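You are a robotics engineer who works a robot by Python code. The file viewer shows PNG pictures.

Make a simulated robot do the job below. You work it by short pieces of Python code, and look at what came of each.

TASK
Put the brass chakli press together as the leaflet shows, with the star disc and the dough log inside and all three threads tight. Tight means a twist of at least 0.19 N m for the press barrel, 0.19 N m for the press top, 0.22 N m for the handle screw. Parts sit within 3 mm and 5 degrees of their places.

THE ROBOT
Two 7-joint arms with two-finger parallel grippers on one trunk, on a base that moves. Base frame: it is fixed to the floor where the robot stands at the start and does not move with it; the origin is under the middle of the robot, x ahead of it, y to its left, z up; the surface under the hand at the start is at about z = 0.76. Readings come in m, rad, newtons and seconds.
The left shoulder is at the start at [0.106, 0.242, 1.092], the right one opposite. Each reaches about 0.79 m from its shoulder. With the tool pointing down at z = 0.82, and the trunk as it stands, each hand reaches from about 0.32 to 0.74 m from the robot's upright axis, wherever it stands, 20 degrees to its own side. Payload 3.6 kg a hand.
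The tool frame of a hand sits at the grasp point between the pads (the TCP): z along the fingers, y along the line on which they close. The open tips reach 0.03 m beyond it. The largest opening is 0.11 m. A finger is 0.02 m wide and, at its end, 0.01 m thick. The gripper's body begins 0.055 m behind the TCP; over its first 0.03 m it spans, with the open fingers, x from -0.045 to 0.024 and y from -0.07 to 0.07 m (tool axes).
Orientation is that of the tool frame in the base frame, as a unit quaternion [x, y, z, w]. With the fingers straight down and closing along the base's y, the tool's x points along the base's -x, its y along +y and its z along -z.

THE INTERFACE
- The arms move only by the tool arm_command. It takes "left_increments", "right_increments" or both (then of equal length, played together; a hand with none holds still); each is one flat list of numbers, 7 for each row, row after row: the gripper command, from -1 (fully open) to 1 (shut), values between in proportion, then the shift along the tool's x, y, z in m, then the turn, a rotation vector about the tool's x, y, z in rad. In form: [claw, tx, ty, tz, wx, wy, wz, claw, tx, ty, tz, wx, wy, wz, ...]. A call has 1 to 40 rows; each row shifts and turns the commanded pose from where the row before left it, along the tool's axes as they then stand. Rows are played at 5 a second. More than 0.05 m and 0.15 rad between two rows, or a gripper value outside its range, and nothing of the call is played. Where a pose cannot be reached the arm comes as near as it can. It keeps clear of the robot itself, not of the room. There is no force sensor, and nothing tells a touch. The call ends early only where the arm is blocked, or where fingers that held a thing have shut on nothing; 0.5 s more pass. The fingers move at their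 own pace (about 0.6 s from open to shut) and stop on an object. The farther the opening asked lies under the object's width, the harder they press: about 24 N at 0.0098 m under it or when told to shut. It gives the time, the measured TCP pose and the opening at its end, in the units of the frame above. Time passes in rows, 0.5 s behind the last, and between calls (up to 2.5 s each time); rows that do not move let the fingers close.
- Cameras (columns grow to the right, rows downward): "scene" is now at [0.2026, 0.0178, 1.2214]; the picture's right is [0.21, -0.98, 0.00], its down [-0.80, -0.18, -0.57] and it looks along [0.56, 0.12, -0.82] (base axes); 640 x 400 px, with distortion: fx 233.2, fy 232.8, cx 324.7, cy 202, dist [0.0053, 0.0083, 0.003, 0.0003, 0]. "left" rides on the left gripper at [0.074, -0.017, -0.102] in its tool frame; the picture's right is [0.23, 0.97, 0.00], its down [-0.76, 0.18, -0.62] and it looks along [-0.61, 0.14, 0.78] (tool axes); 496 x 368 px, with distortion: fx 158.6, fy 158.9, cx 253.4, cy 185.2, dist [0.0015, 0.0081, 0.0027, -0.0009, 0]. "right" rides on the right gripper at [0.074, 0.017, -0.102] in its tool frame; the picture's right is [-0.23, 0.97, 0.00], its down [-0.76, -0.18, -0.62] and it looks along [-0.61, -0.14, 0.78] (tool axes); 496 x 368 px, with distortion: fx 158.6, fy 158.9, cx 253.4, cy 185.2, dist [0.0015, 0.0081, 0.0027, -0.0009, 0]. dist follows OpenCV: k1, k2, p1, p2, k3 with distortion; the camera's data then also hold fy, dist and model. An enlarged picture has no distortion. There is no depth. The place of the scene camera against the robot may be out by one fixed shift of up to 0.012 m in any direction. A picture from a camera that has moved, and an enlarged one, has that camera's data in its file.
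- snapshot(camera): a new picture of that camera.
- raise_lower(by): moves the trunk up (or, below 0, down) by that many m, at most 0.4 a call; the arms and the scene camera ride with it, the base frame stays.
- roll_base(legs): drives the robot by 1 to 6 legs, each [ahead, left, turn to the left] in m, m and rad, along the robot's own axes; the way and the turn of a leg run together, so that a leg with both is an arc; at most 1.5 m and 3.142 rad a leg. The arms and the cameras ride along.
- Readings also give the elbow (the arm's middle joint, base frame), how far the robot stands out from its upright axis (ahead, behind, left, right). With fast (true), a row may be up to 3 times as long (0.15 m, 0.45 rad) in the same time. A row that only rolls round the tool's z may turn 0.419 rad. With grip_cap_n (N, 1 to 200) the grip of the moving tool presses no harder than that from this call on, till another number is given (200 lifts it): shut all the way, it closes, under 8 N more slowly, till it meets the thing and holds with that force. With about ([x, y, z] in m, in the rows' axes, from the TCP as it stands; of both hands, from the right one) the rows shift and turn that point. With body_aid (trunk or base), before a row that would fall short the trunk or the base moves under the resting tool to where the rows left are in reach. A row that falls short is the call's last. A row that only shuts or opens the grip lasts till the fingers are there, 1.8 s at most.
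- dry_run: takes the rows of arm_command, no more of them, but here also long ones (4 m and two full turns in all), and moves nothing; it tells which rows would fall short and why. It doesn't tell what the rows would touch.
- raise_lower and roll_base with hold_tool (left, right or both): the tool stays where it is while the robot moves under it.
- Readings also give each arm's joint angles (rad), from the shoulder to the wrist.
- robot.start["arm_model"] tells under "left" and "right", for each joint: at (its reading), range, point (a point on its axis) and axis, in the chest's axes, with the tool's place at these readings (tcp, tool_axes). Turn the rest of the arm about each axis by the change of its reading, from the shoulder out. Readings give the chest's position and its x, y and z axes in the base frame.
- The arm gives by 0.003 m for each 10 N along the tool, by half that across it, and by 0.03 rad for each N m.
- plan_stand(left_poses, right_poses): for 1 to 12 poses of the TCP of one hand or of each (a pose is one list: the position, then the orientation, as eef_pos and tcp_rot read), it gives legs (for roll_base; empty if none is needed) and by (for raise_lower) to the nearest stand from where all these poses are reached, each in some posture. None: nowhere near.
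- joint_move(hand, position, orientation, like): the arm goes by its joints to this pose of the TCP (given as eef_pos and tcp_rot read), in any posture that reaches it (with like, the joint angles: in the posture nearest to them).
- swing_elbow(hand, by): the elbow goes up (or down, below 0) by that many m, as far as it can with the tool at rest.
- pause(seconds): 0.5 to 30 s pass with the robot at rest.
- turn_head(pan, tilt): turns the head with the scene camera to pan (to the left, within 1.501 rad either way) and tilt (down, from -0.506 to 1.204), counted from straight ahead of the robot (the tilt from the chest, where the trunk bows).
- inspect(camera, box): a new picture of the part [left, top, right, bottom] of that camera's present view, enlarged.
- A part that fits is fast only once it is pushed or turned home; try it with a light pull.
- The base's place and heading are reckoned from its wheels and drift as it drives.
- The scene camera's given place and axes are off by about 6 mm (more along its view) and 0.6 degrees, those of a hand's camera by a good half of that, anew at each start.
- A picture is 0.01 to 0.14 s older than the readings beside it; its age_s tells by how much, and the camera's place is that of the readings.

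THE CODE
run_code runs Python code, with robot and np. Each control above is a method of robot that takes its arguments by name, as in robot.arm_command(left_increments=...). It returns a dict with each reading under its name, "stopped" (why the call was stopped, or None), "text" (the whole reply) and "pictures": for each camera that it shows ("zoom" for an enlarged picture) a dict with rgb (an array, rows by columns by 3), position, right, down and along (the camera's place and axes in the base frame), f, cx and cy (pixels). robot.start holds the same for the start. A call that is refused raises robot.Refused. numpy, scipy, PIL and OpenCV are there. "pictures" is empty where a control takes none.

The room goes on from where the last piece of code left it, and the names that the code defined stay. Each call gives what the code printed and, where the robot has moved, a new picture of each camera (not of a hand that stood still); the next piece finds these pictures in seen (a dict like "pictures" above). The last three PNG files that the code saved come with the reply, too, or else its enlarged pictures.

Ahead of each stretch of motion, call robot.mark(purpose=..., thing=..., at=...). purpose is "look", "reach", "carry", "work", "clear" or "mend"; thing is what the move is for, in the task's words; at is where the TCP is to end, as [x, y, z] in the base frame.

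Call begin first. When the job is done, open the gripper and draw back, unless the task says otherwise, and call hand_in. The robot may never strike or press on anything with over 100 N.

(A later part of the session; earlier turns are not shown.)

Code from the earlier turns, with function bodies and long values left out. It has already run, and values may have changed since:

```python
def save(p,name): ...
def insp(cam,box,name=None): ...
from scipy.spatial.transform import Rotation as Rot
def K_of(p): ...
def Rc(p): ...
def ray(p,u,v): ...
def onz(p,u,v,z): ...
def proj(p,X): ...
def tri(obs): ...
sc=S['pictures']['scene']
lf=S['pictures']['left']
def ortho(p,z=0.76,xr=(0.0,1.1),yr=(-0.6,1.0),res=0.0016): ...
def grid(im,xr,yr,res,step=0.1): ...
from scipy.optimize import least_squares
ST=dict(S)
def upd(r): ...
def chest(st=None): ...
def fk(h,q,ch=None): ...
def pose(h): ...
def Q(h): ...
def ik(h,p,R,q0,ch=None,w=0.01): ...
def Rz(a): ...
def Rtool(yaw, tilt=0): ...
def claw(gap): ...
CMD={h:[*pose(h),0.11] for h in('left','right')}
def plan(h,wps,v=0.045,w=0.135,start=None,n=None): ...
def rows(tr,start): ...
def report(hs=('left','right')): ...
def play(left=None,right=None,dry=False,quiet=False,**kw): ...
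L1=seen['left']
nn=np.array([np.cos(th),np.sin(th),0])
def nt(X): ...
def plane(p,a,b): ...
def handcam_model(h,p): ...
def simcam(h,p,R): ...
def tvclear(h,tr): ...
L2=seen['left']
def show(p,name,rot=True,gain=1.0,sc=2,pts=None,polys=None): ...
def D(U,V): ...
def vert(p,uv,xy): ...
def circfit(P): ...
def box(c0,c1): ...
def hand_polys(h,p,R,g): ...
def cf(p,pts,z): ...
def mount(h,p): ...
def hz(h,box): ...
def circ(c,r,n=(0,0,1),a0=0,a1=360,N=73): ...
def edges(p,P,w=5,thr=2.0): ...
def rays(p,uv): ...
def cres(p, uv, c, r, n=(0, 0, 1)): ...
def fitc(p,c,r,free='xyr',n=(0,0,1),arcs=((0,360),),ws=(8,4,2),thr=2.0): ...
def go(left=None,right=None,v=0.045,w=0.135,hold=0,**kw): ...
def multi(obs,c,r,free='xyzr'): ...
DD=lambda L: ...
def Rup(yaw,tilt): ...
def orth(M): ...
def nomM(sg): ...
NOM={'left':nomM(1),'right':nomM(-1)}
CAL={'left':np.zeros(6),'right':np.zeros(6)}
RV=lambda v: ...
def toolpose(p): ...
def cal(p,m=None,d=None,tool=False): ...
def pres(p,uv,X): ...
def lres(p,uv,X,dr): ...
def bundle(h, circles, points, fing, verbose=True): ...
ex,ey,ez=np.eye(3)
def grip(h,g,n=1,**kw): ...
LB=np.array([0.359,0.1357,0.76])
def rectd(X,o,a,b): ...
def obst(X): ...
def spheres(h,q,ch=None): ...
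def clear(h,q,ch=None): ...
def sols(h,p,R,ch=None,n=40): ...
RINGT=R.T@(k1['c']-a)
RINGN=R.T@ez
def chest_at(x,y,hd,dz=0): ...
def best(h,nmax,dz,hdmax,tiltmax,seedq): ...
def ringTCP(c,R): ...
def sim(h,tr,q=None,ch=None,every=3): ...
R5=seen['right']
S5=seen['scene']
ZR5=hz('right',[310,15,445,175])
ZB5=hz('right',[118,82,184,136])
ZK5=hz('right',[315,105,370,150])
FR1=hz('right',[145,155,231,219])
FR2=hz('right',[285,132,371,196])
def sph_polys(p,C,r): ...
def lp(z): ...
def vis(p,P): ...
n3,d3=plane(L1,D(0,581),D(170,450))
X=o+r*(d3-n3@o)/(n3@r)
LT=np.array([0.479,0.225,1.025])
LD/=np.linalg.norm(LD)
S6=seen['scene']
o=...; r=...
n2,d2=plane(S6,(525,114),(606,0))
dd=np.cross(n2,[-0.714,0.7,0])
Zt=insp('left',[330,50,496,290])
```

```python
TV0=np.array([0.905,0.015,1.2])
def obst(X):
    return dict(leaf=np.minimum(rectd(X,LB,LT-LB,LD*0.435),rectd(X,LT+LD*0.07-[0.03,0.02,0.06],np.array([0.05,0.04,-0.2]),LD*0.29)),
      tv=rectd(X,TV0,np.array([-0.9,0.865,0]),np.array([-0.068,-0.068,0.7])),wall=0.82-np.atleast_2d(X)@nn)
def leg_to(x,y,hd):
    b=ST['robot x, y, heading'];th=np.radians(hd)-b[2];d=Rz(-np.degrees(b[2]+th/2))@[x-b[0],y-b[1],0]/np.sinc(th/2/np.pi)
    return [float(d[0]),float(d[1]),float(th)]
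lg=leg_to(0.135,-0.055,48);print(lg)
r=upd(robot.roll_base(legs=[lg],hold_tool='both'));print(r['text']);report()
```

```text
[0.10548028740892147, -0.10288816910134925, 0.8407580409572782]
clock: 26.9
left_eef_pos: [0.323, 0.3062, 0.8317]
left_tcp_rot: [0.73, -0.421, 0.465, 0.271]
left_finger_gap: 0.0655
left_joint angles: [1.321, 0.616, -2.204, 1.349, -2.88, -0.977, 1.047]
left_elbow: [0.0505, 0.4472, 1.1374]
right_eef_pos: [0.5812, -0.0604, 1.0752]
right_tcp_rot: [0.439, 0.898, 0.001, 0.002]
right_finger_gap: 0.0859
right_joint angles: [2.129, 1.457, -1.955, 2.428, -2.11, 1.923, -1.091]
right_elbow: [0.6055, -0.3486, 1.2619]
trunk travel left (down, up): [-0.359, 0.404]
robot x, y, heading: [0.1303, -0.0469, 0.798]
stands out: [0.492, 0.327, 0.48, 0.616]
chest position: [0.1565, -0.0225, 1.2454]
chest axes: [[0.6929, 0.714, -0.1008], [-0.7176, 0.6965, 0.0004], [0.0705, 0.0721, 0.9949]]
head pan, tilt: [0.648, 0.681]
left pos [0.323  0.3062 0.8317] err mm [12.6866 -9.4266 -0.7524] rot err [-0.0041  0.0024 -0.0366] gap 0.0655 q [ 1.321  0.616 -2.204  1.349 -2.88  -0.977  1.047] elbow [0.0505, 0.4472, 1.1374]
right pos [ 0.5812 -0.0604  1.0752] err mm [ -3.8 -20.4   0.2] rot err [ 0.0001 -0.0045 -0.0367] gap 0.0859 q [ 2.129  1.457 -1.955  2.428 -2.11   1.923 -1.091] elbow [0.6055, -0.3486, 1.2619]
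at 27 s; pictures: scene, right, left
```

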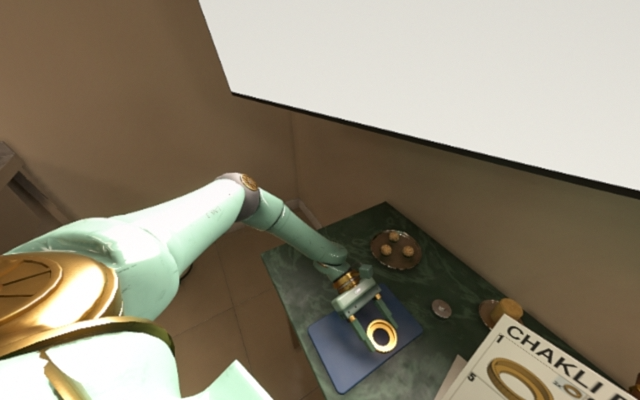

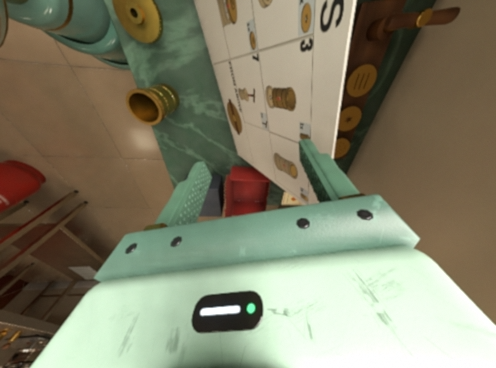

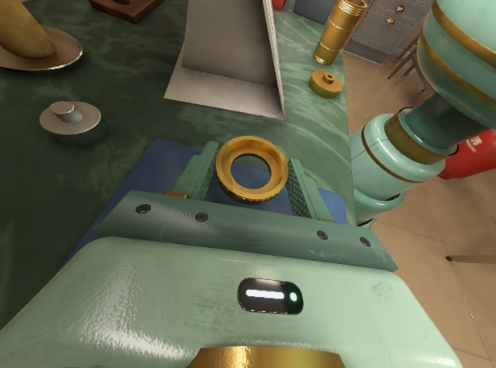

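```python
def resync():
    ys=np.mean([Rot.from_matrix(pose(h)[1]@CMD[h][1].T).as_rotvec()[2] for h in CMD])
    for h in CMD:
        p,R=pose(h);y=Rot.from_matrix(R@CMD[h][1].T).as_rotvec()[2]
        CMD[h]=[np.array([p[0],p[1],CMD[h][0][2]]),Rz(np.degrees(y))@CMD[h][1],CMD[h][2]]
resync()
robot.mark(purpose="look",thing="star disc",at=list(CMD['right'][0]))
r=upd(robot.turn_head(pan=-0.5,tilt=0.75))
ZR6=hz('right',[325,0,465,165]);ZB7=hz('right',[118,78,184,132]);ZT7=hz('right',[105,0,175,52]);ZK6=hz('right',[322,97,377,140])
show(ZR6,'a.png',False,1.5);show(FR1,'b.png',False,1.2,polys=hand_polys('right',*toolpose(FR1),0.0859)[1:3]);show(FR2,'c.png',False,1.4,polys=hand_polys('right',*toolpose(FR2),0.0859)[1:3])
def cen(p,z): return onz(p,p['rgb'].shape[1]/2,p['rgb'].shape[0]/2,z)
for p,uv,full in((ZK5,(342,128),R5),(ZK6,(349.5,118.5),seen['right'])):
    print(fitc(p,onz(full,*uv,0.787),0.027,ws=(10,5,2))['txt'])
for p,uv,full in((ZB5,(143,112.5),R5),(ZB7,(144,107),seen['right'])):
    print(fitc(p,onz(full,*uv,0.859),0.0247,ws=(10,5,2))['txt'])
```

```text
c [0.8018 0.0049 0.787 ] r 0.02761 inl 120/120 rms 0.034
c [0.7999 0.0031 0.787 ] r 0.02762 inl 104/105 rms 0.069
c [ 0.4002 -0.1393  0.859 ] r 0.02494 inl 120/120 rms 0.040
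c [ 0.3968 -0.1379  0.859 ] r 0.02495 inl 120/120 rms 0.036
at 29 s; pictures: scene, a.png, b.png, c.png
```

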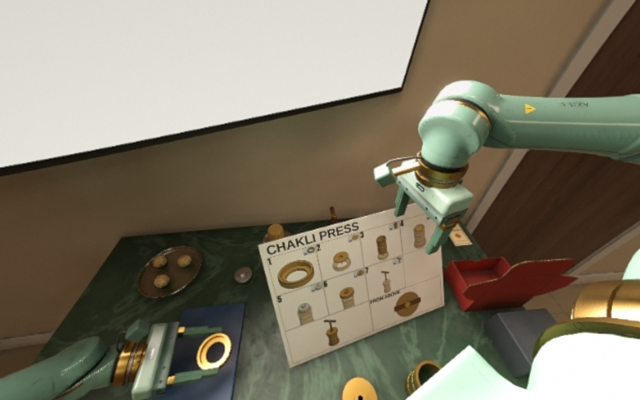

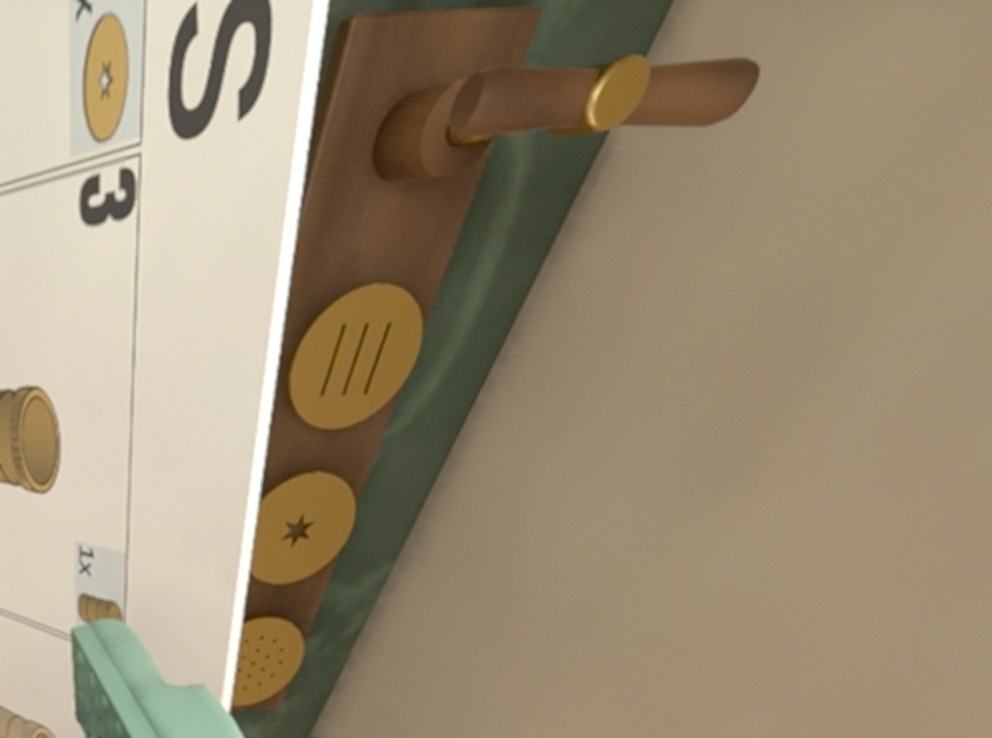

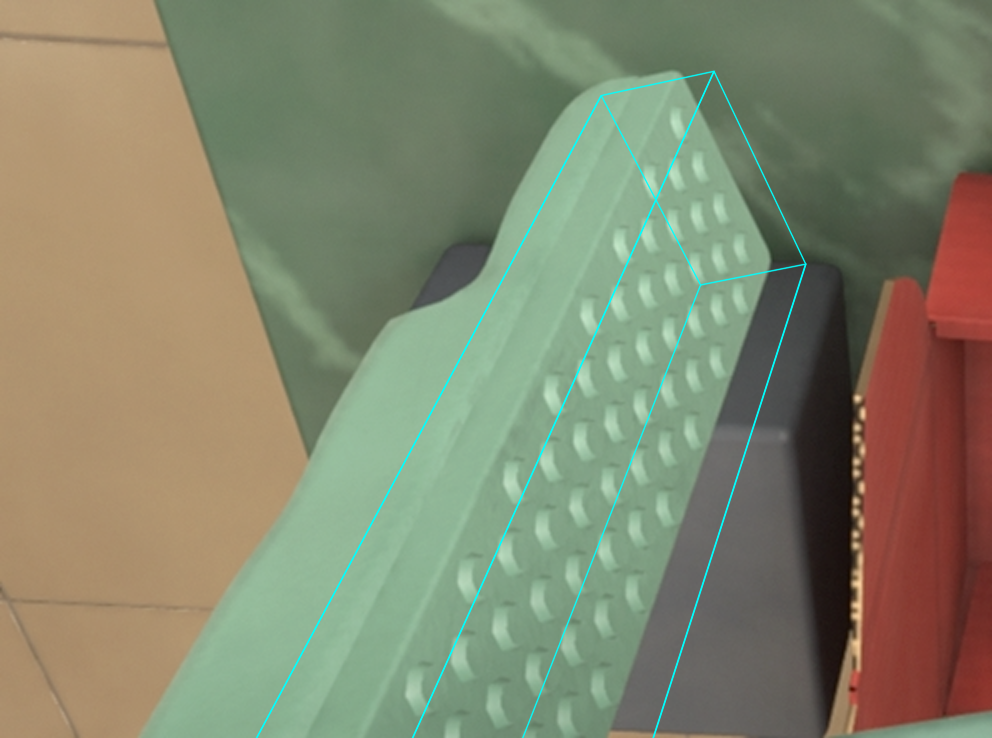

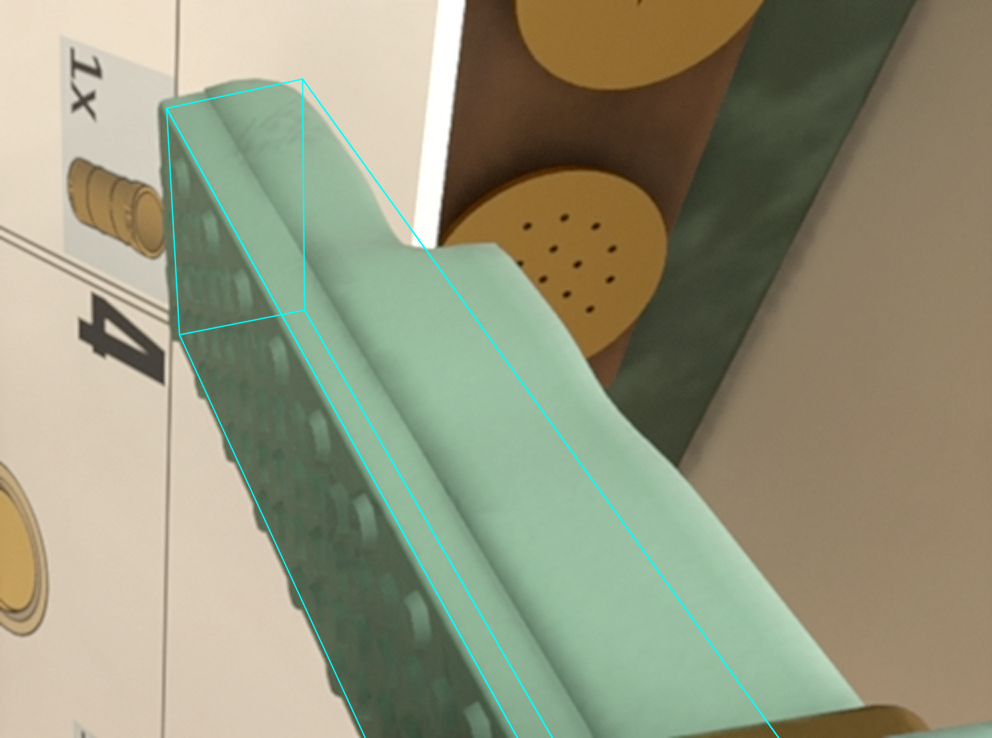

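```python
g=0.0859/2
RF=[(FR1,DD([(690,88),(764,245)]),[0,-g,0.03],ex),(FR1,DD([(645,75),(670,71)]),[0.01,0,0.03],ey),(FR1,DD([(762,290),(615,690)]),[-0.01,-g,0],ez),
    (FR2,DD([(159,125),(170,320)]),[0,g,0.03],ex),(FR2,DD([(170,98),(200,92)]),[0.01,0,0.03],ey),(FR2,DD([(185,360),(350,725)]),[-0.01,g,0],ez)]
STAR=np.array([0.799,0.003,0.787]);RD=Rtool(-63)
t3=plan('right',[((0.745,-0.055,1.085),RD,0.074),((0.783,-0.025,0.99),None,None),((0.798,0.002,0.87),None,None)],v=0.04)
q3=sim('right',t3,None,None,2)
def fingclear(h,tr): return [round(float(min(obst(P)['leaf'].min() for P in hand_polys(h,p,R,g))),3) for p,R,g in tr]
print(fingclear('right',t3))
d=play(right=t3,dry=True)
if 'every row' in d['text'] and min(fingclear('right',t3))>0.015:
    robot.mark(purpose="reach",thing="star disc",at=list(t3[-1][0]))
    r=play(right=t3);print(clear('right',Q('right')))
```

```text
right [ 0.652 -0.06   1.082] [ 2.14  1.44 -1.97  2.17 -2.12  1.94 -1.29] e0.000 [ 0.61 -0.35  1.26] {'leaf': 0.104, 'tv': 0.155, 'wall': 0.169}
right [ 0.723 -0.057  1.085] [ 2.12  1.37 -1.98  1.88 -2.1   1.91 -1.4 ] e0.000 [ 0.62 -0.33  1.27] {'leaf': 0.107, 'tv': 0.105, 'wall': 0.102}
right [ 0.763 -0.047  1.065] [ 2.04  1.28 -1.99  1.69 -2.04  1.81 -1.42] e0.000 [ 0.63 -0.3   1.27] {'leaf': 0.088, 'tv': 0.081, 'wall': 0.062}
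right [ 0.784 -0.024  0.985] [ 1.81  1.16 -1.98  1.53 -1.95  1.54 -1.35] e0.000 [ 0.64 -0.26  1.25] {'leaf': 0.032, 'tv': 0.065, 'wall': 0.033}
right [ 0.795 -0.007  0.914] [ 1.61  1.04 -1.96  1.35 -1.88  1.35 -1.32] e0.000 [ 0.65 -0.23  1.22] {'leaf': 0.045, 'tv': 0.083, 'wall': 0.015}
right [0.798 0.002 0.87 ] [ 1.5   0.96 -1.94  1.23 -1.84  1.25 -1.32] e0.000 [ 0.65 -0.21  1.2 ] {'leaf': 0.055, 'tv': 0.113, 'wall': 0.01}
[0.028, 0.029, 0.047, 0.031, 0.03, 0.021, 0.047, 0.028, 0.04, 0.044, 0.057, 0.066]
12 rows; every row is in reach
right pos [0.7971 0.0052 0.8715] err mm [-0.9  3.2  1.5] rot err [-0.0014 -0.0062 -0.0015] gap 0.0736 q [ 1.515  0.962 -1.95   1.246 -1.843  1.246 -1.302] elbow [0.6515, -0.2026, 1.2]
{'leaf': 0.057, 'tv': 0.111, 'wall': 0.009}
at 32 s; pictures: scene, right
```

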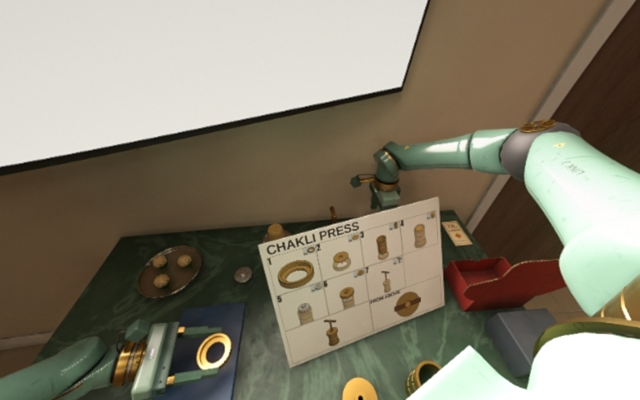

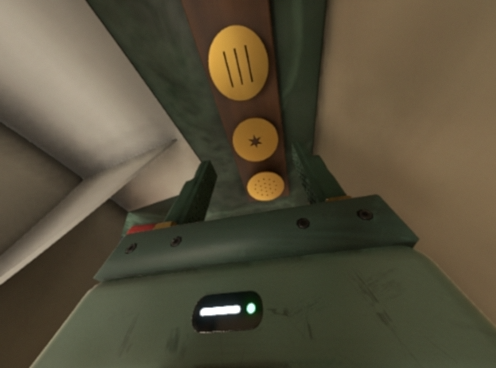

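```python
R7=seen['right']
ZK7=hz('right',[218,112,292,167]);ZK7b=hz('right',[185,20,295,104]);ZK7c=hz('right',[235,165,295,208])
d7=fitc(ZK7,onz(R7,255,141,0.787),0.0275,ws=(10,5,2));s7=fitc(ZK7b,onz(R7,239,67,0.787),0.0275,ws=(10,5,2));o7=fitc(ZK7c,onz(R7,265,187,0.787),0.0275,ws=(8,4,2))
d6=fitc(ZK6,[0.7999,0.0031,0.787],0.0276,ws=(3,2));s6=fitc(ZR6,onz(ZR6,*D(356,359),0.787),0.0276,ws=(4,2))
for k in(d7,s7,o7,d6,s6):print(k['txt'])
show(ZK7,'a.png',False,1.3,polys=[circ(d7['c'],d7['r'])]);show(ZK7c,'b.png',False,1.3,polys=[circ(o7['c'],o7['r'])])
RC={'star':([*d7['c'],0.0275],[(ZK7,d7['uv']),(ZK6,d6['uv'])]),'slot':([*s7['c'],0.0275],[(ZK7b,s7['uv']),(ZR6,s6['uv'])])}
CAL['right'],res=bundle('right',RC,{},RF)
```

```text
c [0.8026 0.0022 0.787 ] r 0.02767 inl 120/120 rms 0.031
c [0.7695 0.0693 0.787 ] r 0.02774 inl 120/120 rms 0.025
c [ 0.8356 -0.0649  0.787 ] r 0.02767 inl 120/120 rms 0.023
c [0.7999 0.0031 0.787 ] r 0.02762 inl 104/105 rms 0.067
c [0.7667 0.0701 0.787 ] r 0.02783 inl 120/120 rms 0.071
mount [-2.8313  1.0026  4.1008  0.9541 -0.3417 -0.1767] sd [0.4502 0.3668 0.6001 2.0248 2.6693 2.5906] {'prior': 0.7, 'views': 0.29, 'star': 0.16, 'slot': 0.16, 'fing': 0.55}
star [803.5887   0.0049 783.0144  27.6845] sd [0.52 0.56 0.86 0.07]
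slot [770.399   67.1769 782.6465  27.853 ] sd [0.53 0.55 0.89 0.07]
at 32 s; pictures: a.png, b.png
```

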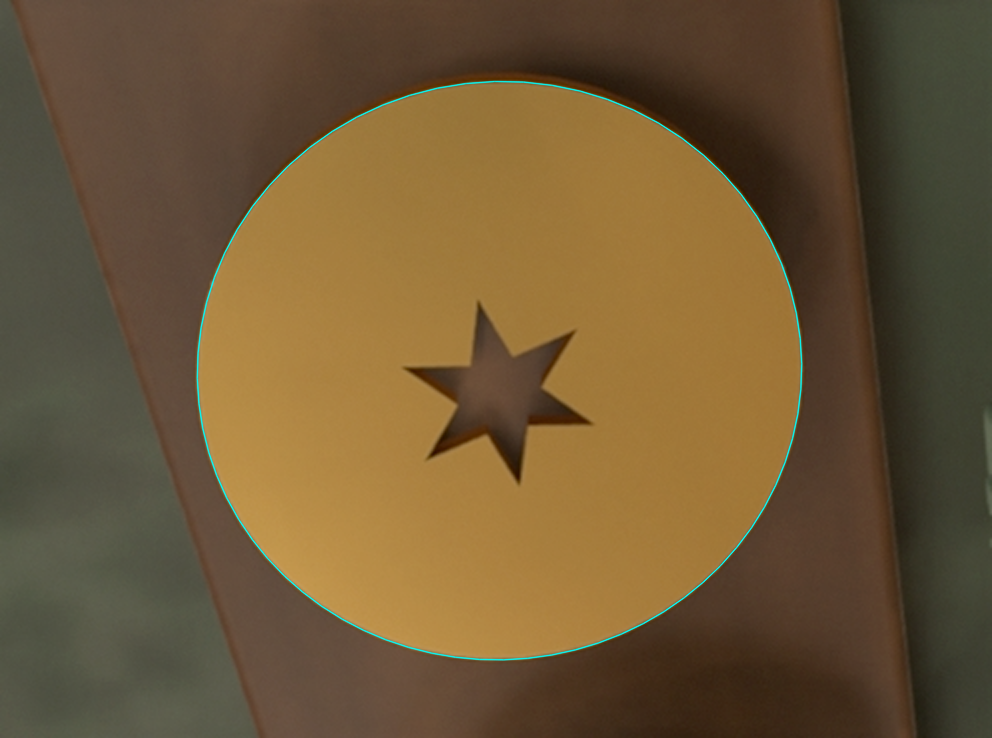

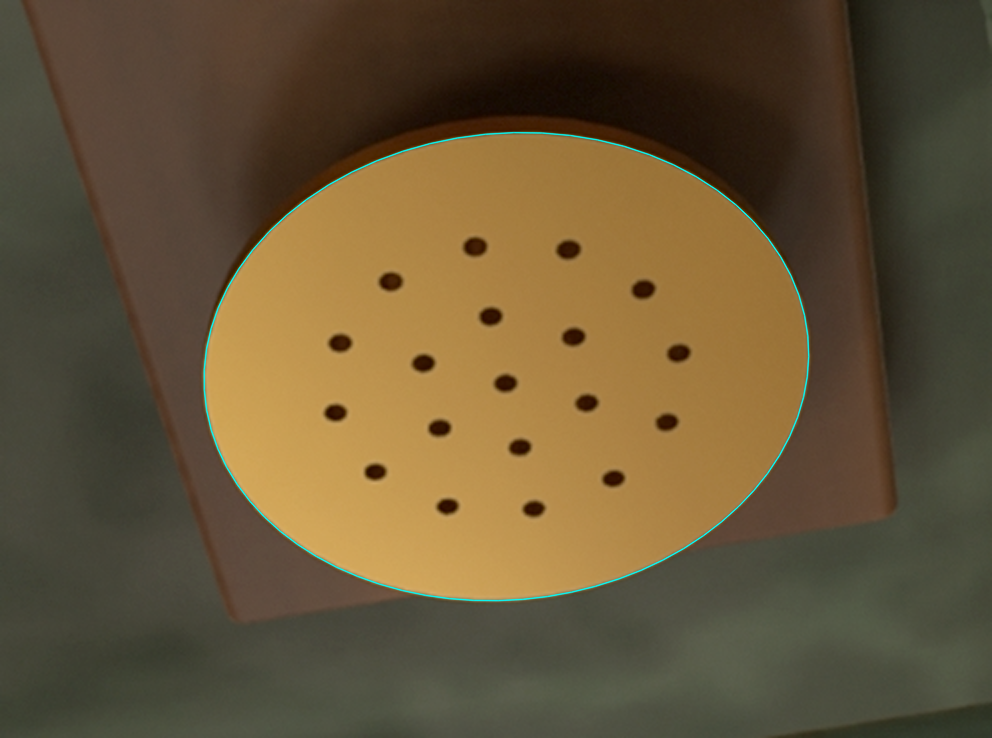

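```python
def trim(h,k=1.0,z=True):
    d=(pose(h)[0]-CMD[h][0])*k
    if not z:d[2]=0
    CMD[h][0]=CMD[h][0]+d
print('thick',multi([(cal(ZK7c),DD([(380,138),(450,120),(520,114),(600,122)]))],[*fitc(cal(ZK7c),[0.8368,-0.0672,0.783],0.0277,ws=(8,4,2))['c'][:2],0.78],0.0277,'z'))
print(toolpose(ZK7)[0]-CMD['right'][0])
CMD['right'][0]=CMD['right'][0]+(toolpose(ZK7)[0]-CMD['right'][0])*[0.8,0.8,0.3]
d7c=fitc(cal(ZK7),[0.8036,0,0.783],0.02772,'xyz',ws=(4,2));print(d7c['txt'])
pd=np.array([*d7c['c'][:2],0.8095])
t4=plan('right',[(pd+[0,0,0.025],None,None),(pd,None,None)],v=0.025);sim('right',t4,None,None,9)
robot.mark(purpose="reach",thing="star disc",at=list(pd))
r=play(right=t4);print(clear('right',Q('right')))
ZK8=hz('right',[195,135,305,217]);c8=cal(ZK8)
d8=fitc(c8,d7c['c'],0.02772,'xyz',ws=(10,4,2),arcs=((60,175),(240,355)));print(d8['txt'],toolpose(ZK8)[1].T@(d8['c']-toolpose(ZK8)[0]))
show(c8,'a.png',False,1.3,polys=[circ(d8['c'],d8['r'])]+hand_polys('right',*toolpose(ZK8),ST['right_finger_gap'])[1:3])
```

```text
thick (array([ 0.8369, -0.0674,  0.78  ,  0.0277]), np.float64(0.06938193505333086))
[0.     0.0031 0.0011]
c [ 0.8037 -0.0001  0.783 ] r 0.02772 inl 120/120 rms 0.030
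right [ 0.804 -0.     0.81 ] [ 1.35  0.86 -1.91  1.03 -1.75  1.13 -1.38] e0.000 [ 0.65 -0.18  1.16] {'leaf': 0.015, 'tv': 0.166, 'wall': 0.005}
right pos [ 0.8047 -0.001   0.8104] err mm [ 0.9512 -0.8612  0.9   ] rot err [-0.0014 -0.0062 -0.0015] gap 0.0736 q [ 1.349  0.869 -1.909  1.047 -1.766  1.124 -1.365] elbow [0.642, -0.1815, 1.1626]
{'leaf': 0.015, 'tv': 0.166, 'wall': 0.006}
c [ 0.8049 -0.0002  0.7836] r 0.02772 inl 57/57 rms 0.028 [0.001  0.0003 0.0263]
at 33 s; pictures: scene, right, a.png
```

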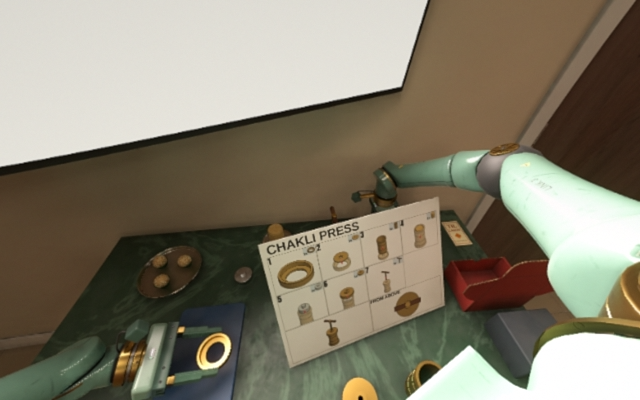

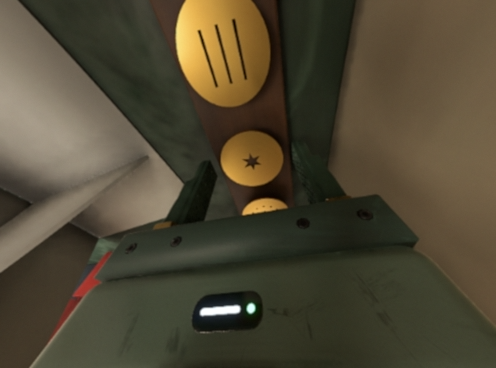

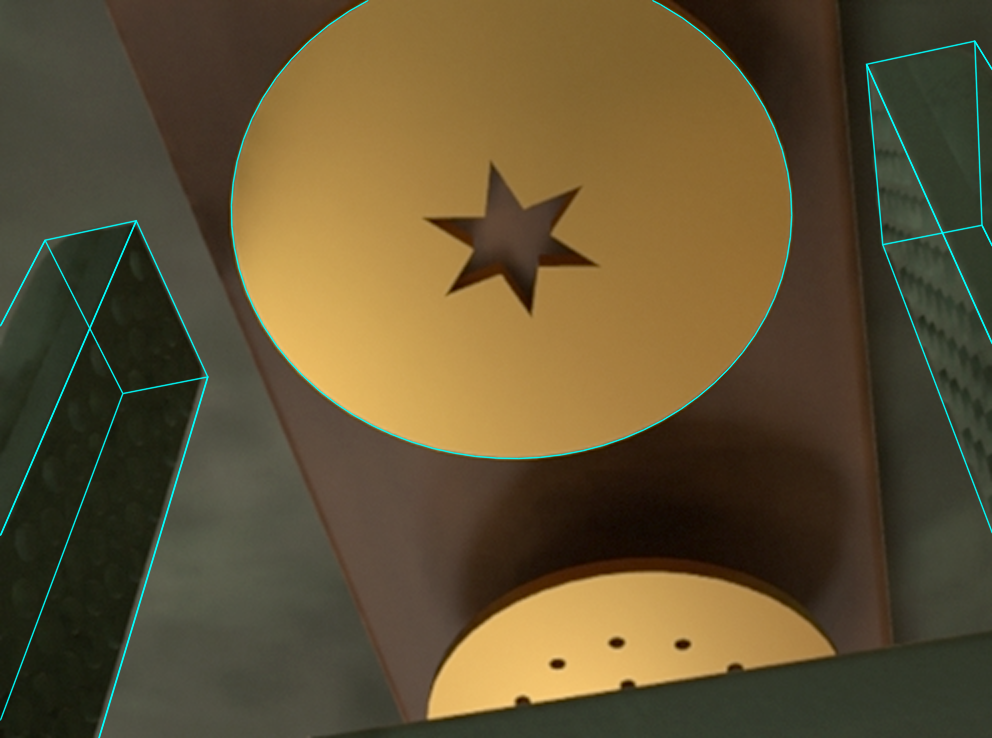

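```python
robot.mark(purpose="reach",thing="star disc",at=list(pd))
r=grip('right',0.0,grip_cap_n=14)
if 0.05<ST['right_finger_gap']<0.058:
    robot.mark(purpose="carry",thing="star disc",at=[0.798,-0.002,0.87])
    r=go(right=[(pd+[0,0,0.02],None,None),((0.798,-0.002,0.87),None,None)],v=0.025)
    ZK9=hz('right',[195,120,305,202]);c9=cal(ZK9,tool=True)
    d9=fitc(c9,[0.001,0,0.0263],0.02772,'xyz',ws=(10,4,2),arcs=((60,300),));print(d9['txt'])
    show(c9,'a.png',False,1.3,polys=[circ(d9['c'],d9['r'])])
```

```text
right pos [ 0.8037 -0.0003  0.8101] err mm [-0.0488 -0.1612  0.6   ] rot err [-0.0014 -0.0062 -0.0015] gap 0.0548 q [ 1.349  0.867 -1.909  1.042 -1.765  1.126 -1.368] elbow [0.643, -0.1827, 1.1662]
4 rows; every row is in reach
right pos [ 0.7981 -0.0028  0.8708] err mm [ 0.1 -0.8  0.8] rot err [-0.0031 -0.0051  0.0012] gap 0.0548 q [ 1.506  0.983 -1.939  1.26  -1.854  1.246 -1.306] elbow [0.6505, -0.2124, 1.2002]
c [ 0.0011 -0.0003  0.0262] r 0.02772 inl 77/77 rms 0.074
at 36 s; pictures: scene, right, a.png
```

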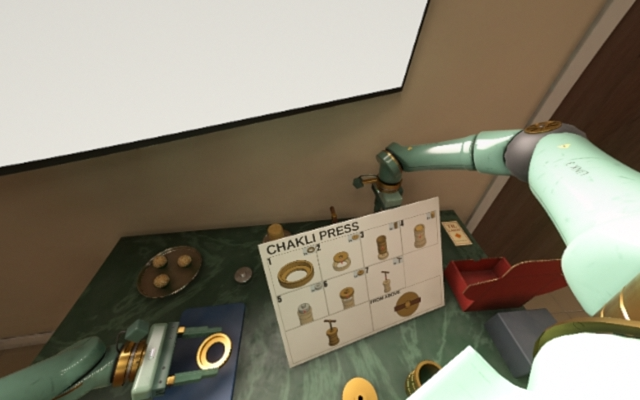

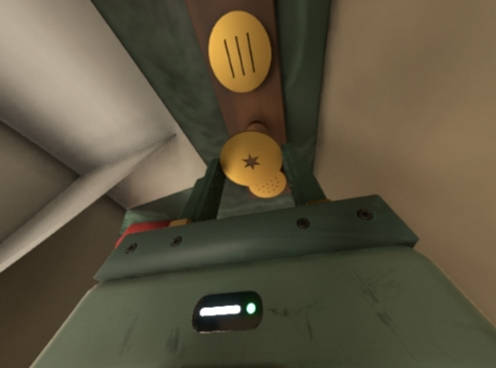

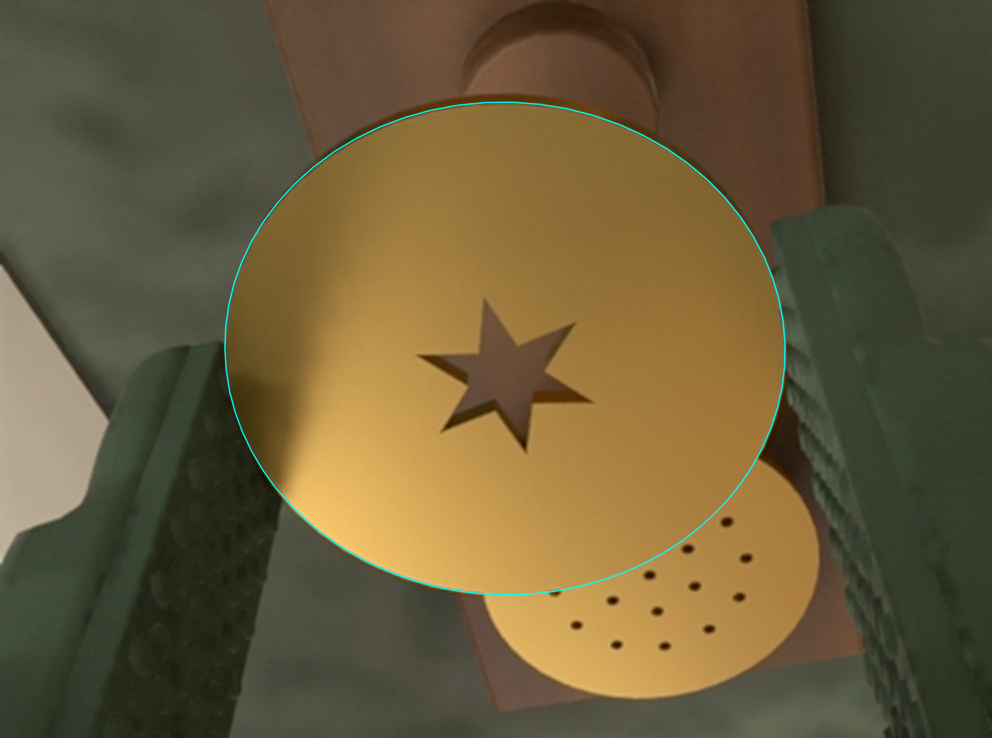

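```python
DISCT=d9['c'].copy()
ZG5=hz('left',[195,126,310,211]);a,R=toolpose(ZG5);c5=cal(ZG5)
k1=fitc(c5,a+R@RINGT,0.02842,'xyz',n=R@RINGN,ws=(6,3,2),arcs=((-160,40),));print(k1['txt'],R.T@(k1['c']-a),R@RINGN)
ringc=a+R@RINGT;RW=Rtool(50)
ph=ringc+[0,0,0.02+0.003]-RW@DISCT
t5=plan('right',[((0.783,-0.025,0.99),None,None),((0.745,-0.04,1.085),None,None),((0.60,0.06,1.09),Rtool(-25),None),((0.44,0.18,1.075),Rtool(15),None),(ph+[0.003,-0.003,0.07],RW,None),(ph,None,None)],v=0.042)
sim('right',t5,None,None,3);print(fingclear('right',t5))
from scipy.spatial import cKDTree
def hand_pts(h,p,R,g):
    t,C=NOM[h]
    def bx(c0,c1,s=0.004):
        G=np.stack(np.meshgrid(*[np.linspace(a,b,max(2,int(abs(b-a)/s)+1)) for a,b in zip(c0,c1)]),-1).reshape(-1,3)
        return G[((G==np.array(c0))|(G==np.array(c1))).any(1)]
    B=[bx((-0.022,-0.063,-0.105),(0.022,0.063,-0.055)),bx((-0.045,-0.025,-0.1),(-0.02,0.025,-0.062)),bx((-0.013,-0.013,-0.026),(0.013,0.013,0))@C.T+t]
    for s in(1,-1): B+=[bx((-0.01,s*g/2,0.01),(0.01,s*(g/2+0.01),0.03)),bx((-0.011,s*g/2,-0.055),(0.011,s*(g/2+0.015),0.012))]
    B+=[circ([0,0,z],0.037,N=40) for z in np.arange(-0.15,-0.105,0.006)]+[circ([0,0,-0.19+0.05*np.sin(a)],0.05*np.cos(a),N=40) for a in np.linspace(-1.4,1.4,15)]
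    B+=[np.linspace([0.085,t[1],-0.128],[0.04,t[1]/2,-0.15],12)]
    return np.vstack(B)@R.T+p
def handsclear(tl,trr,gl,gr):
    N=max(len(tl),len(trr));out=[]
    for i in range(N):
        a=tl[min(i,len(tl)-1)];b=trr[min(i,len(trr)-1)]
        out.append(round(float(cKDTree(hand_pts('left',a[0],a[1],max(gl,a[2]))).query(hand_pts('right',b[0],b[1],max(gr,b[2])))[0].min()),3))
    return out
print(handsclear([CMD['left']],t5[-7:]+[(ph-[0,0,0.02],RW,0.063)],0.0655,0.055))
d=play(right=t5,dry=True)
```

```text
c [0.3315 0.29   0.8246] r 0.02842 inl 66/66 rms 0.028 [0.0013 0.0001 0.0197] [0.0035 0.0073 1.    ]
right [ 0.788 -0.021  0.965] [ 1.75  1.14 -1.96  1.49 -1.94  1.49 -1.34] e0.000 [ 0.65 -0.26  1.24] {'leaf': 0.027, 'tv': 0.066, 'wall': 0.028}
right [ 0.751 -0.04   1.082] [ 2.06  1.28 -1.95  1.74 -2.07  1.88 -1.41] e0.000 [ 0.63 -0.3   1.28] {'leaf': 0.104, 'tv': 0.076, 'wall': 0.069}
right [ 0.679 -0.003  1.089] [ 2.07  1.23 -1.93  1.97 -2.04  1.87 -1.46] e0.000 [ 0.63 -0.29  1.28] {'leaf': 0.111, 'tv': 0.095, 'wall': 0.124}
right [0.59  0.067 1.09 ] [ 2.01  0.99 -1.85  2.1  -1.97  1.79 -1.44] e0.000 [ 0.65 -0.22  1.3 ] {'leaf': 0.115, 'tv': 0.108, 'wall': 0.186}
right [0.501 0.131 1.084] [ 1.95  0.68 -1.78  2.1  -1.93  1.72 -1.46] e0.000 [ 0.64 -0.12  1.31] {'leaf': 0.106, 'tv': 0.133, 'wall': 0.222}
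right [0.421 0.198 1.068] [ 1.9   0.35 -1.76  1.95 -1.92  1.67 -1.62] e0.000 [ 0.61 -0.02  1.3 ] {'leaf': 0.105, 'tv': 0.144, 'wall': 0.219}
right [0.349 0.272 0.989] [ 1.74 -0.01 -1.84  1.63 -1.96  1.54 -1.88] e0.000 [0.54 0.07 1.26] {'leaf': 0.077, 'tv': 0.143, 'wall': 0.246}
right [0.332 0.291 0.89 ] [ 1.54 -0.13 -1.97  1.4  -2.03  1.39 -2.03] e0.000 [0.5  0.09 1.19] {'leaf': 0.068, 'tv': 0.16, 'wall': 0.27}
right [0.332 0.291 0.873] [ 1.51 -0.15 -1.98  1.37 -2.05  1.37 -2.04] e0.000 [0.5  0.09 1.18] {'leaf': 0.066, 'tv': 0.165, 'wall': 0.273}
[0.052, 0.04, 0.029, 0.038, 0.066, 0.056, 0.048, 0.041, 0.036, 0.035, 0.035, 0.035, 0.034, 0.035, 0.038, 0.043, 0.048, 0.053, 0.062, 0.075, 0.069, 0.075, 0.077, 0.076, 0.073]
[0.135, 0.092, 0.053, 0.03, 0.017, 0.007, 0.007, 0.007]
25 rows; every row is in reach
at 36 s; pictures: scene, 117_zoom.png
```

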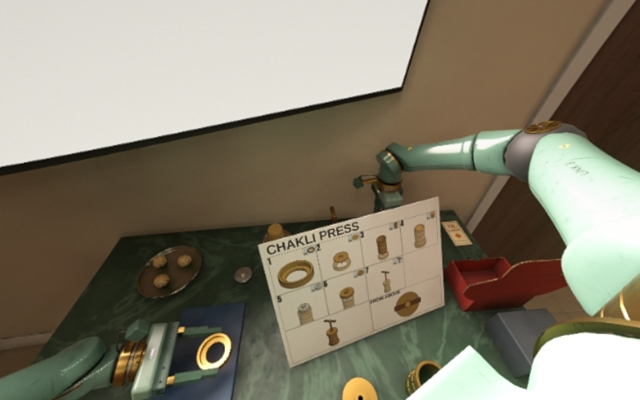

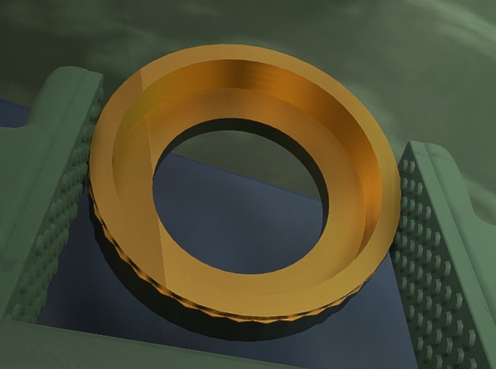

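```python
bestyaw=None
for y in(50,55,60,65,70,75):
    Ry=Rtool(y);p_=ringc+[0,0,0.023]-Ry@DISCT
    c=handsclear([CMD['left']],[(p_+[0,0,0.04],Ry,0),(p_,Ry,0),(p_-[0,0,0.018],Ry,0.063)],0.0655,0.055);print(y,c)
    if bestyaw is None or min(c)>bestyaw[0]: bestyaw=(min(c),y)
RW=Rtool(bestyaw[1]);ph=ringc+[0,0,0.023]-RW@DISCT
t5=plan('right',[((0.783,-0.025,0.99),None,None),((0.745,-0.04,1.085),None,None),((0.60,0.06,1.09),Rtool(-22),None),((0.44,0.18,1.075),Rtool(22),None),(ph+[0.008,-0.012,0.08],RW,None),(ph,None,None)],v=0.042)
d=play(right=t5,dry=True)
if 'every row' in d['text']:
    robot.mark(purpose="carry",thing="star disc",at=list(ph))
    r=play(right=t5)
```

```text
50 [0.013, 0.007, 0.007]
55 [0.018, 0.008, 0.003]
60 [0.022, 0.005, 0.001]
65 [0.023, 0.003, 0.001]
70 [0.024, 0.002, 0.001]
75 [0.025, 0.002, 0.0]
26 rows; every row is in reach
right pos [0.3321 0.2905 0.8746] err mm [ 0.2176 -0.589   1.1443] rot err [-0.0019 -0.0053 -0.0017] gap 0.0548 q [ 1.531 -0.157 -2.012  1.372 -2.014  1.346 -2.021] elbow [0.4997, 0.0891, 1.1879]
at 41 s; pictures: scene, right
```

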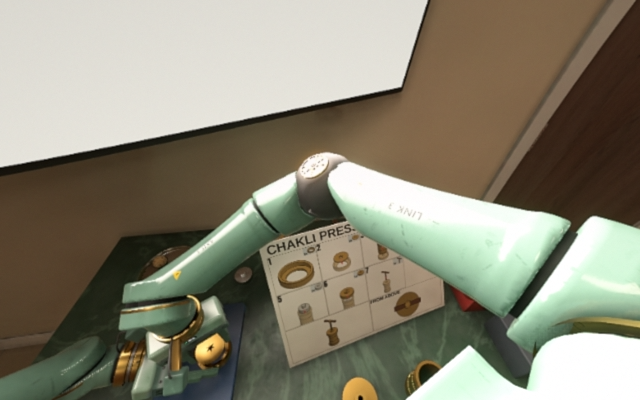

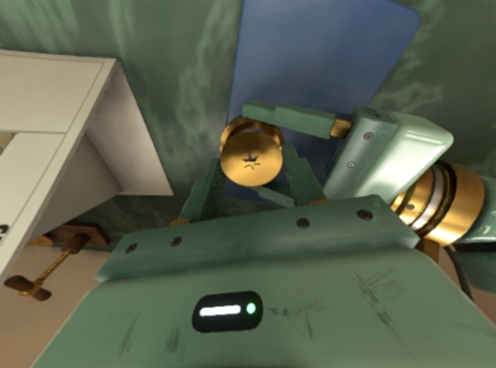

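```python
def zoom_at(h,X,half):
    a,R=pose(h);t,C=NOM[h];C=R@C
    pc=dict(position=a+R@t,right=C[:,0],down=C[:,1],along=C[:,2],f=158.6,fy=158.9,cx=253.4,cy=185.2,dist=lf['dist'])
    u,v=proj(pc,X)[0];w=158.6*half/((np.array(X)-pc['position'])@C[:,2])
    return hz(h,[max(0,u-w),max(0,v-w*0.742),min(496,u+w),min(368,v+w*0.742)])
a,R=pose('right');dc=a+R@DISCT
A=cal(zoom_at('right',ringc+[0,0,0.01],0.055));B=cal(zoom_at('left',ringc+[0,0,0.01],0.055))
a,R=toolpose(A);dc=a+R@DISCT;a2,R2=toolpose(B);ringc=a2+R2@RINGT
P=[circ(dc,0.02772,R[:,2]),circ(ringc,0.0284),circ(ringc,0.0328)]
show(A,'a.png',False,1.3,polys=P);show(B,'b.png',False,1.3,polys=P);print(dc,ringc)
show(insp('scene',[110,270,260,400]),'c.png',False,1.2)
```

```text
[0.3322 0.2898 0.8483] [0.3309 0.2901 0.8249]
at 41 s; pictures: a.png, b.png, c.png
```

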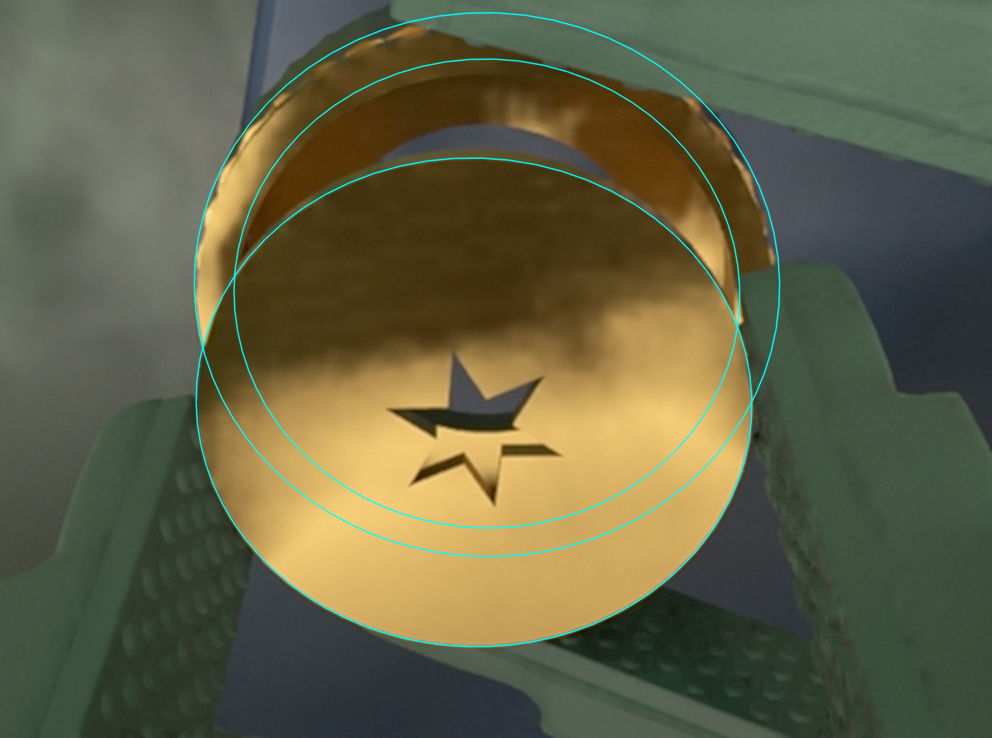

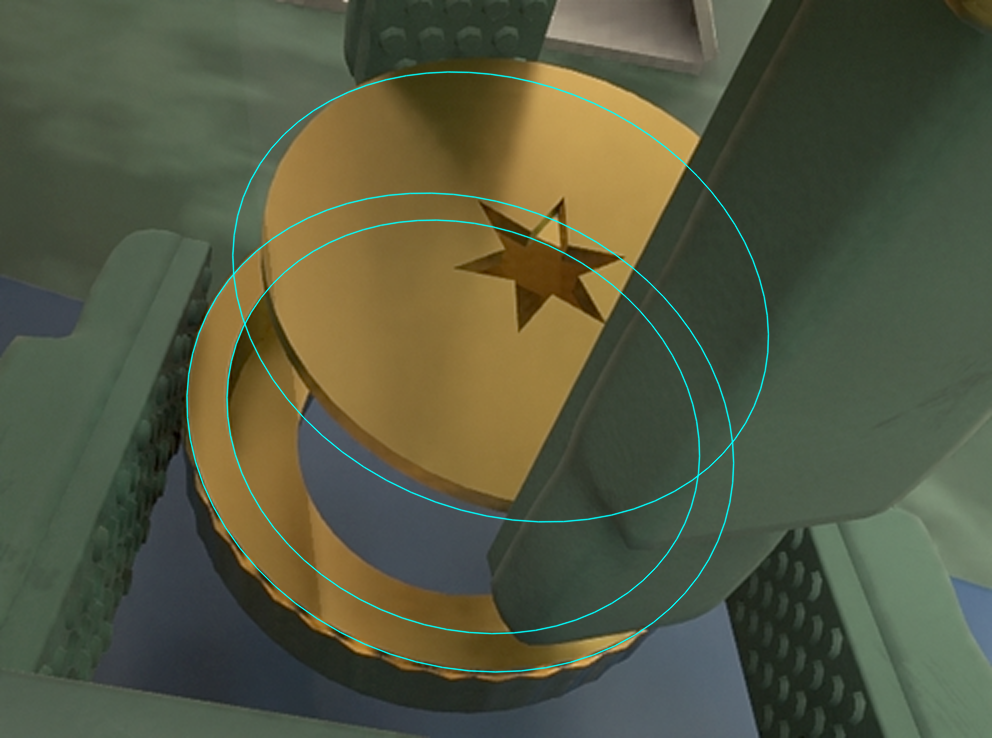

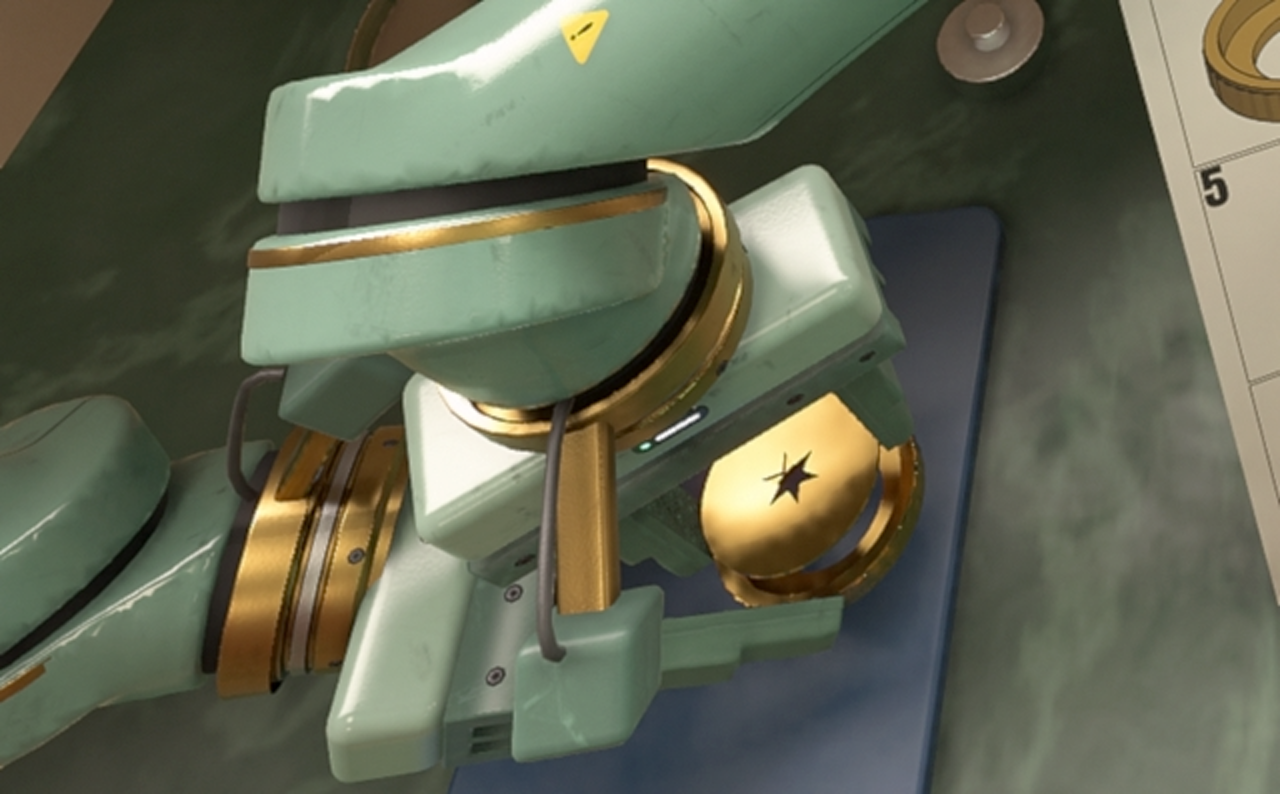

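```python
uvB=DD([(263,235),(285,152),(340,93),(560,67),(690,130),(300,355),(390,450),(500,500)])
xb,_=multi([(B,uvB)],dc,0.02772,'xyz');kb=fitc(B,xb[:3],0.02772,'xyz',ws=(3,2),arcs=((-110,-70),(-20,140)));print('disc in left cam',xb,kb['txt'])
rb=fitc(B,ringc,0.02842,'xyz',ws=(3,2),arcs=((10,150),));print('ring in left cam',rb['txt'])
print('offset B',kb['c']-ringc)
uvI=DD([(242,255),(300,150),(400,87),(480,73),(600,104),(690,178),(728,255)]);uvH=DD([(385,160),(430,133),(490,124),(550,136),(605,172),(450,429),(510,429)])
def f(x): return np.r_[cres(A,uvI,x,0.02842),cres(A,uvH,x-[0,0,0.0097],0.0197)]*1000
s=least_squares(f,ringc,x_scale=0.001);print('ring in right cam',s.x,s.fun.round(2),'offset A',dc-s.x)
def f(d): return np.r_[cres(A,uvI,dc-d,0.02842),cres(A,uvH,dc-d-[0,0,0.0097],0.0197),cres(B,kb['uv'][::4],ringc+d,0.02772)]*1000
s=least_squares(f,dc-ringc,x_scale=0.001);print('joint',s.x,s.fun.round(2));OFF=s.x
show(A,'a.png',False,1.6,polys=[circ(dc-OFF,0.0284),circ(dc-OFF,0.0328),circ(dc-OFF-[0,0,0.0097],0.0197)])
```

```text
disc in left cam [0.3301 0.2882 0.8509 0.0277] c [0.3302 0.288  0.8506] r 0.02772 inl 53/53 rms 0.069
ring in left cam c [0.331  0.2898 0.8248] r 0.02842 inl 31/31 rms 0.066
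offset B [-0.0007 -0.0021  0.0258]
ring in right cam [0.3329 0.2913 0.8219] [ 0.09 -0.09 -0.06 -0.01 -0.37 -0.2   0.11 -0.17  0.17  0.19  0.23  0.2
  0.18 -0.14] offset A [-0.0007 -0.0015  0.0264]
joint [-0.0008 -0.0016  0.0263] [ 0.12 -0.01  0.03  0.09 -0.28 -0.13  0.14 -0.09  0.27  0.29  0.33  0.28
  0.09 -0.24 -0.4  -0.1  -0.06 -0.11 -0.22 -0.19 -0.19 -0.24 -0.13 -0.11
 -0.14 -0.18 -0.08 -0.16]
at 41 s; pictures: a.png
```

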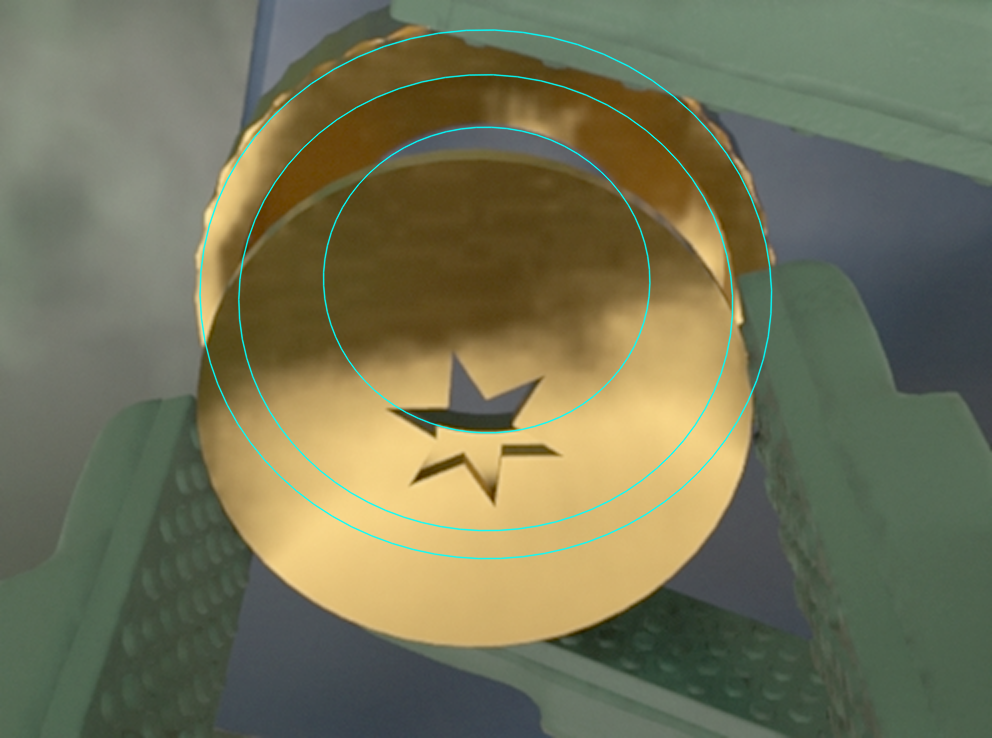

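```python
def rel(h,d,g=None,v=0.012,R=None,**kw):
    p=CMD[h][0]+np.array(d)
    return play(**{h:plan(h,[(p,R,g)],v=v)},**kw)
dlt=np.array([0.0008,0.0018,-0.0214])
robot.mark(purpose="carry",thing="star disc",at=list(CMD['right'][0]+dlt))
r=rel('right',dlt)
def discoff(guess):
    global A,B
    a2,R2=pose('left');rc=a2+R2@RINGT
    A=cal(zoom_at('right',rc,0.05));B=cal(zoom_at('left',rc,0.05))
    a,R=toolpose(A);dc=a+R@DISCT;a2,R2=toolpose(B);rc=a2+R2@RINGT
    show(A,'a.png',False,1.6,polys=[circ(dc,0.02772,R[:,2]),circ(dc-guess,0.0284),circ(dc-guess,0.0328)]);show(B,'b.png',False,1.3,polys=[circ(rc+guess,0.02772),circ(rc,0.0284)])
    show(B,'c.png',False,1.3)
    return dc,rc
dc,ringc=discoff(np.array([0,0,0.0047]))
```

```text
right pos [0.3321 0.2928 0.8528] err mm [-0.5824 -0.089   0.7443] rot err [-0.0008  0.0018 -0.0009] gap 0.0548 q [ 1.482 -0.171 -2.033  1.314 -2.023  1.311 -2.03 ] elbow [0.4895, 0.0888, 1.1717]
at 42 s; pictures: scene, right, a.png, b.png, c.png
```

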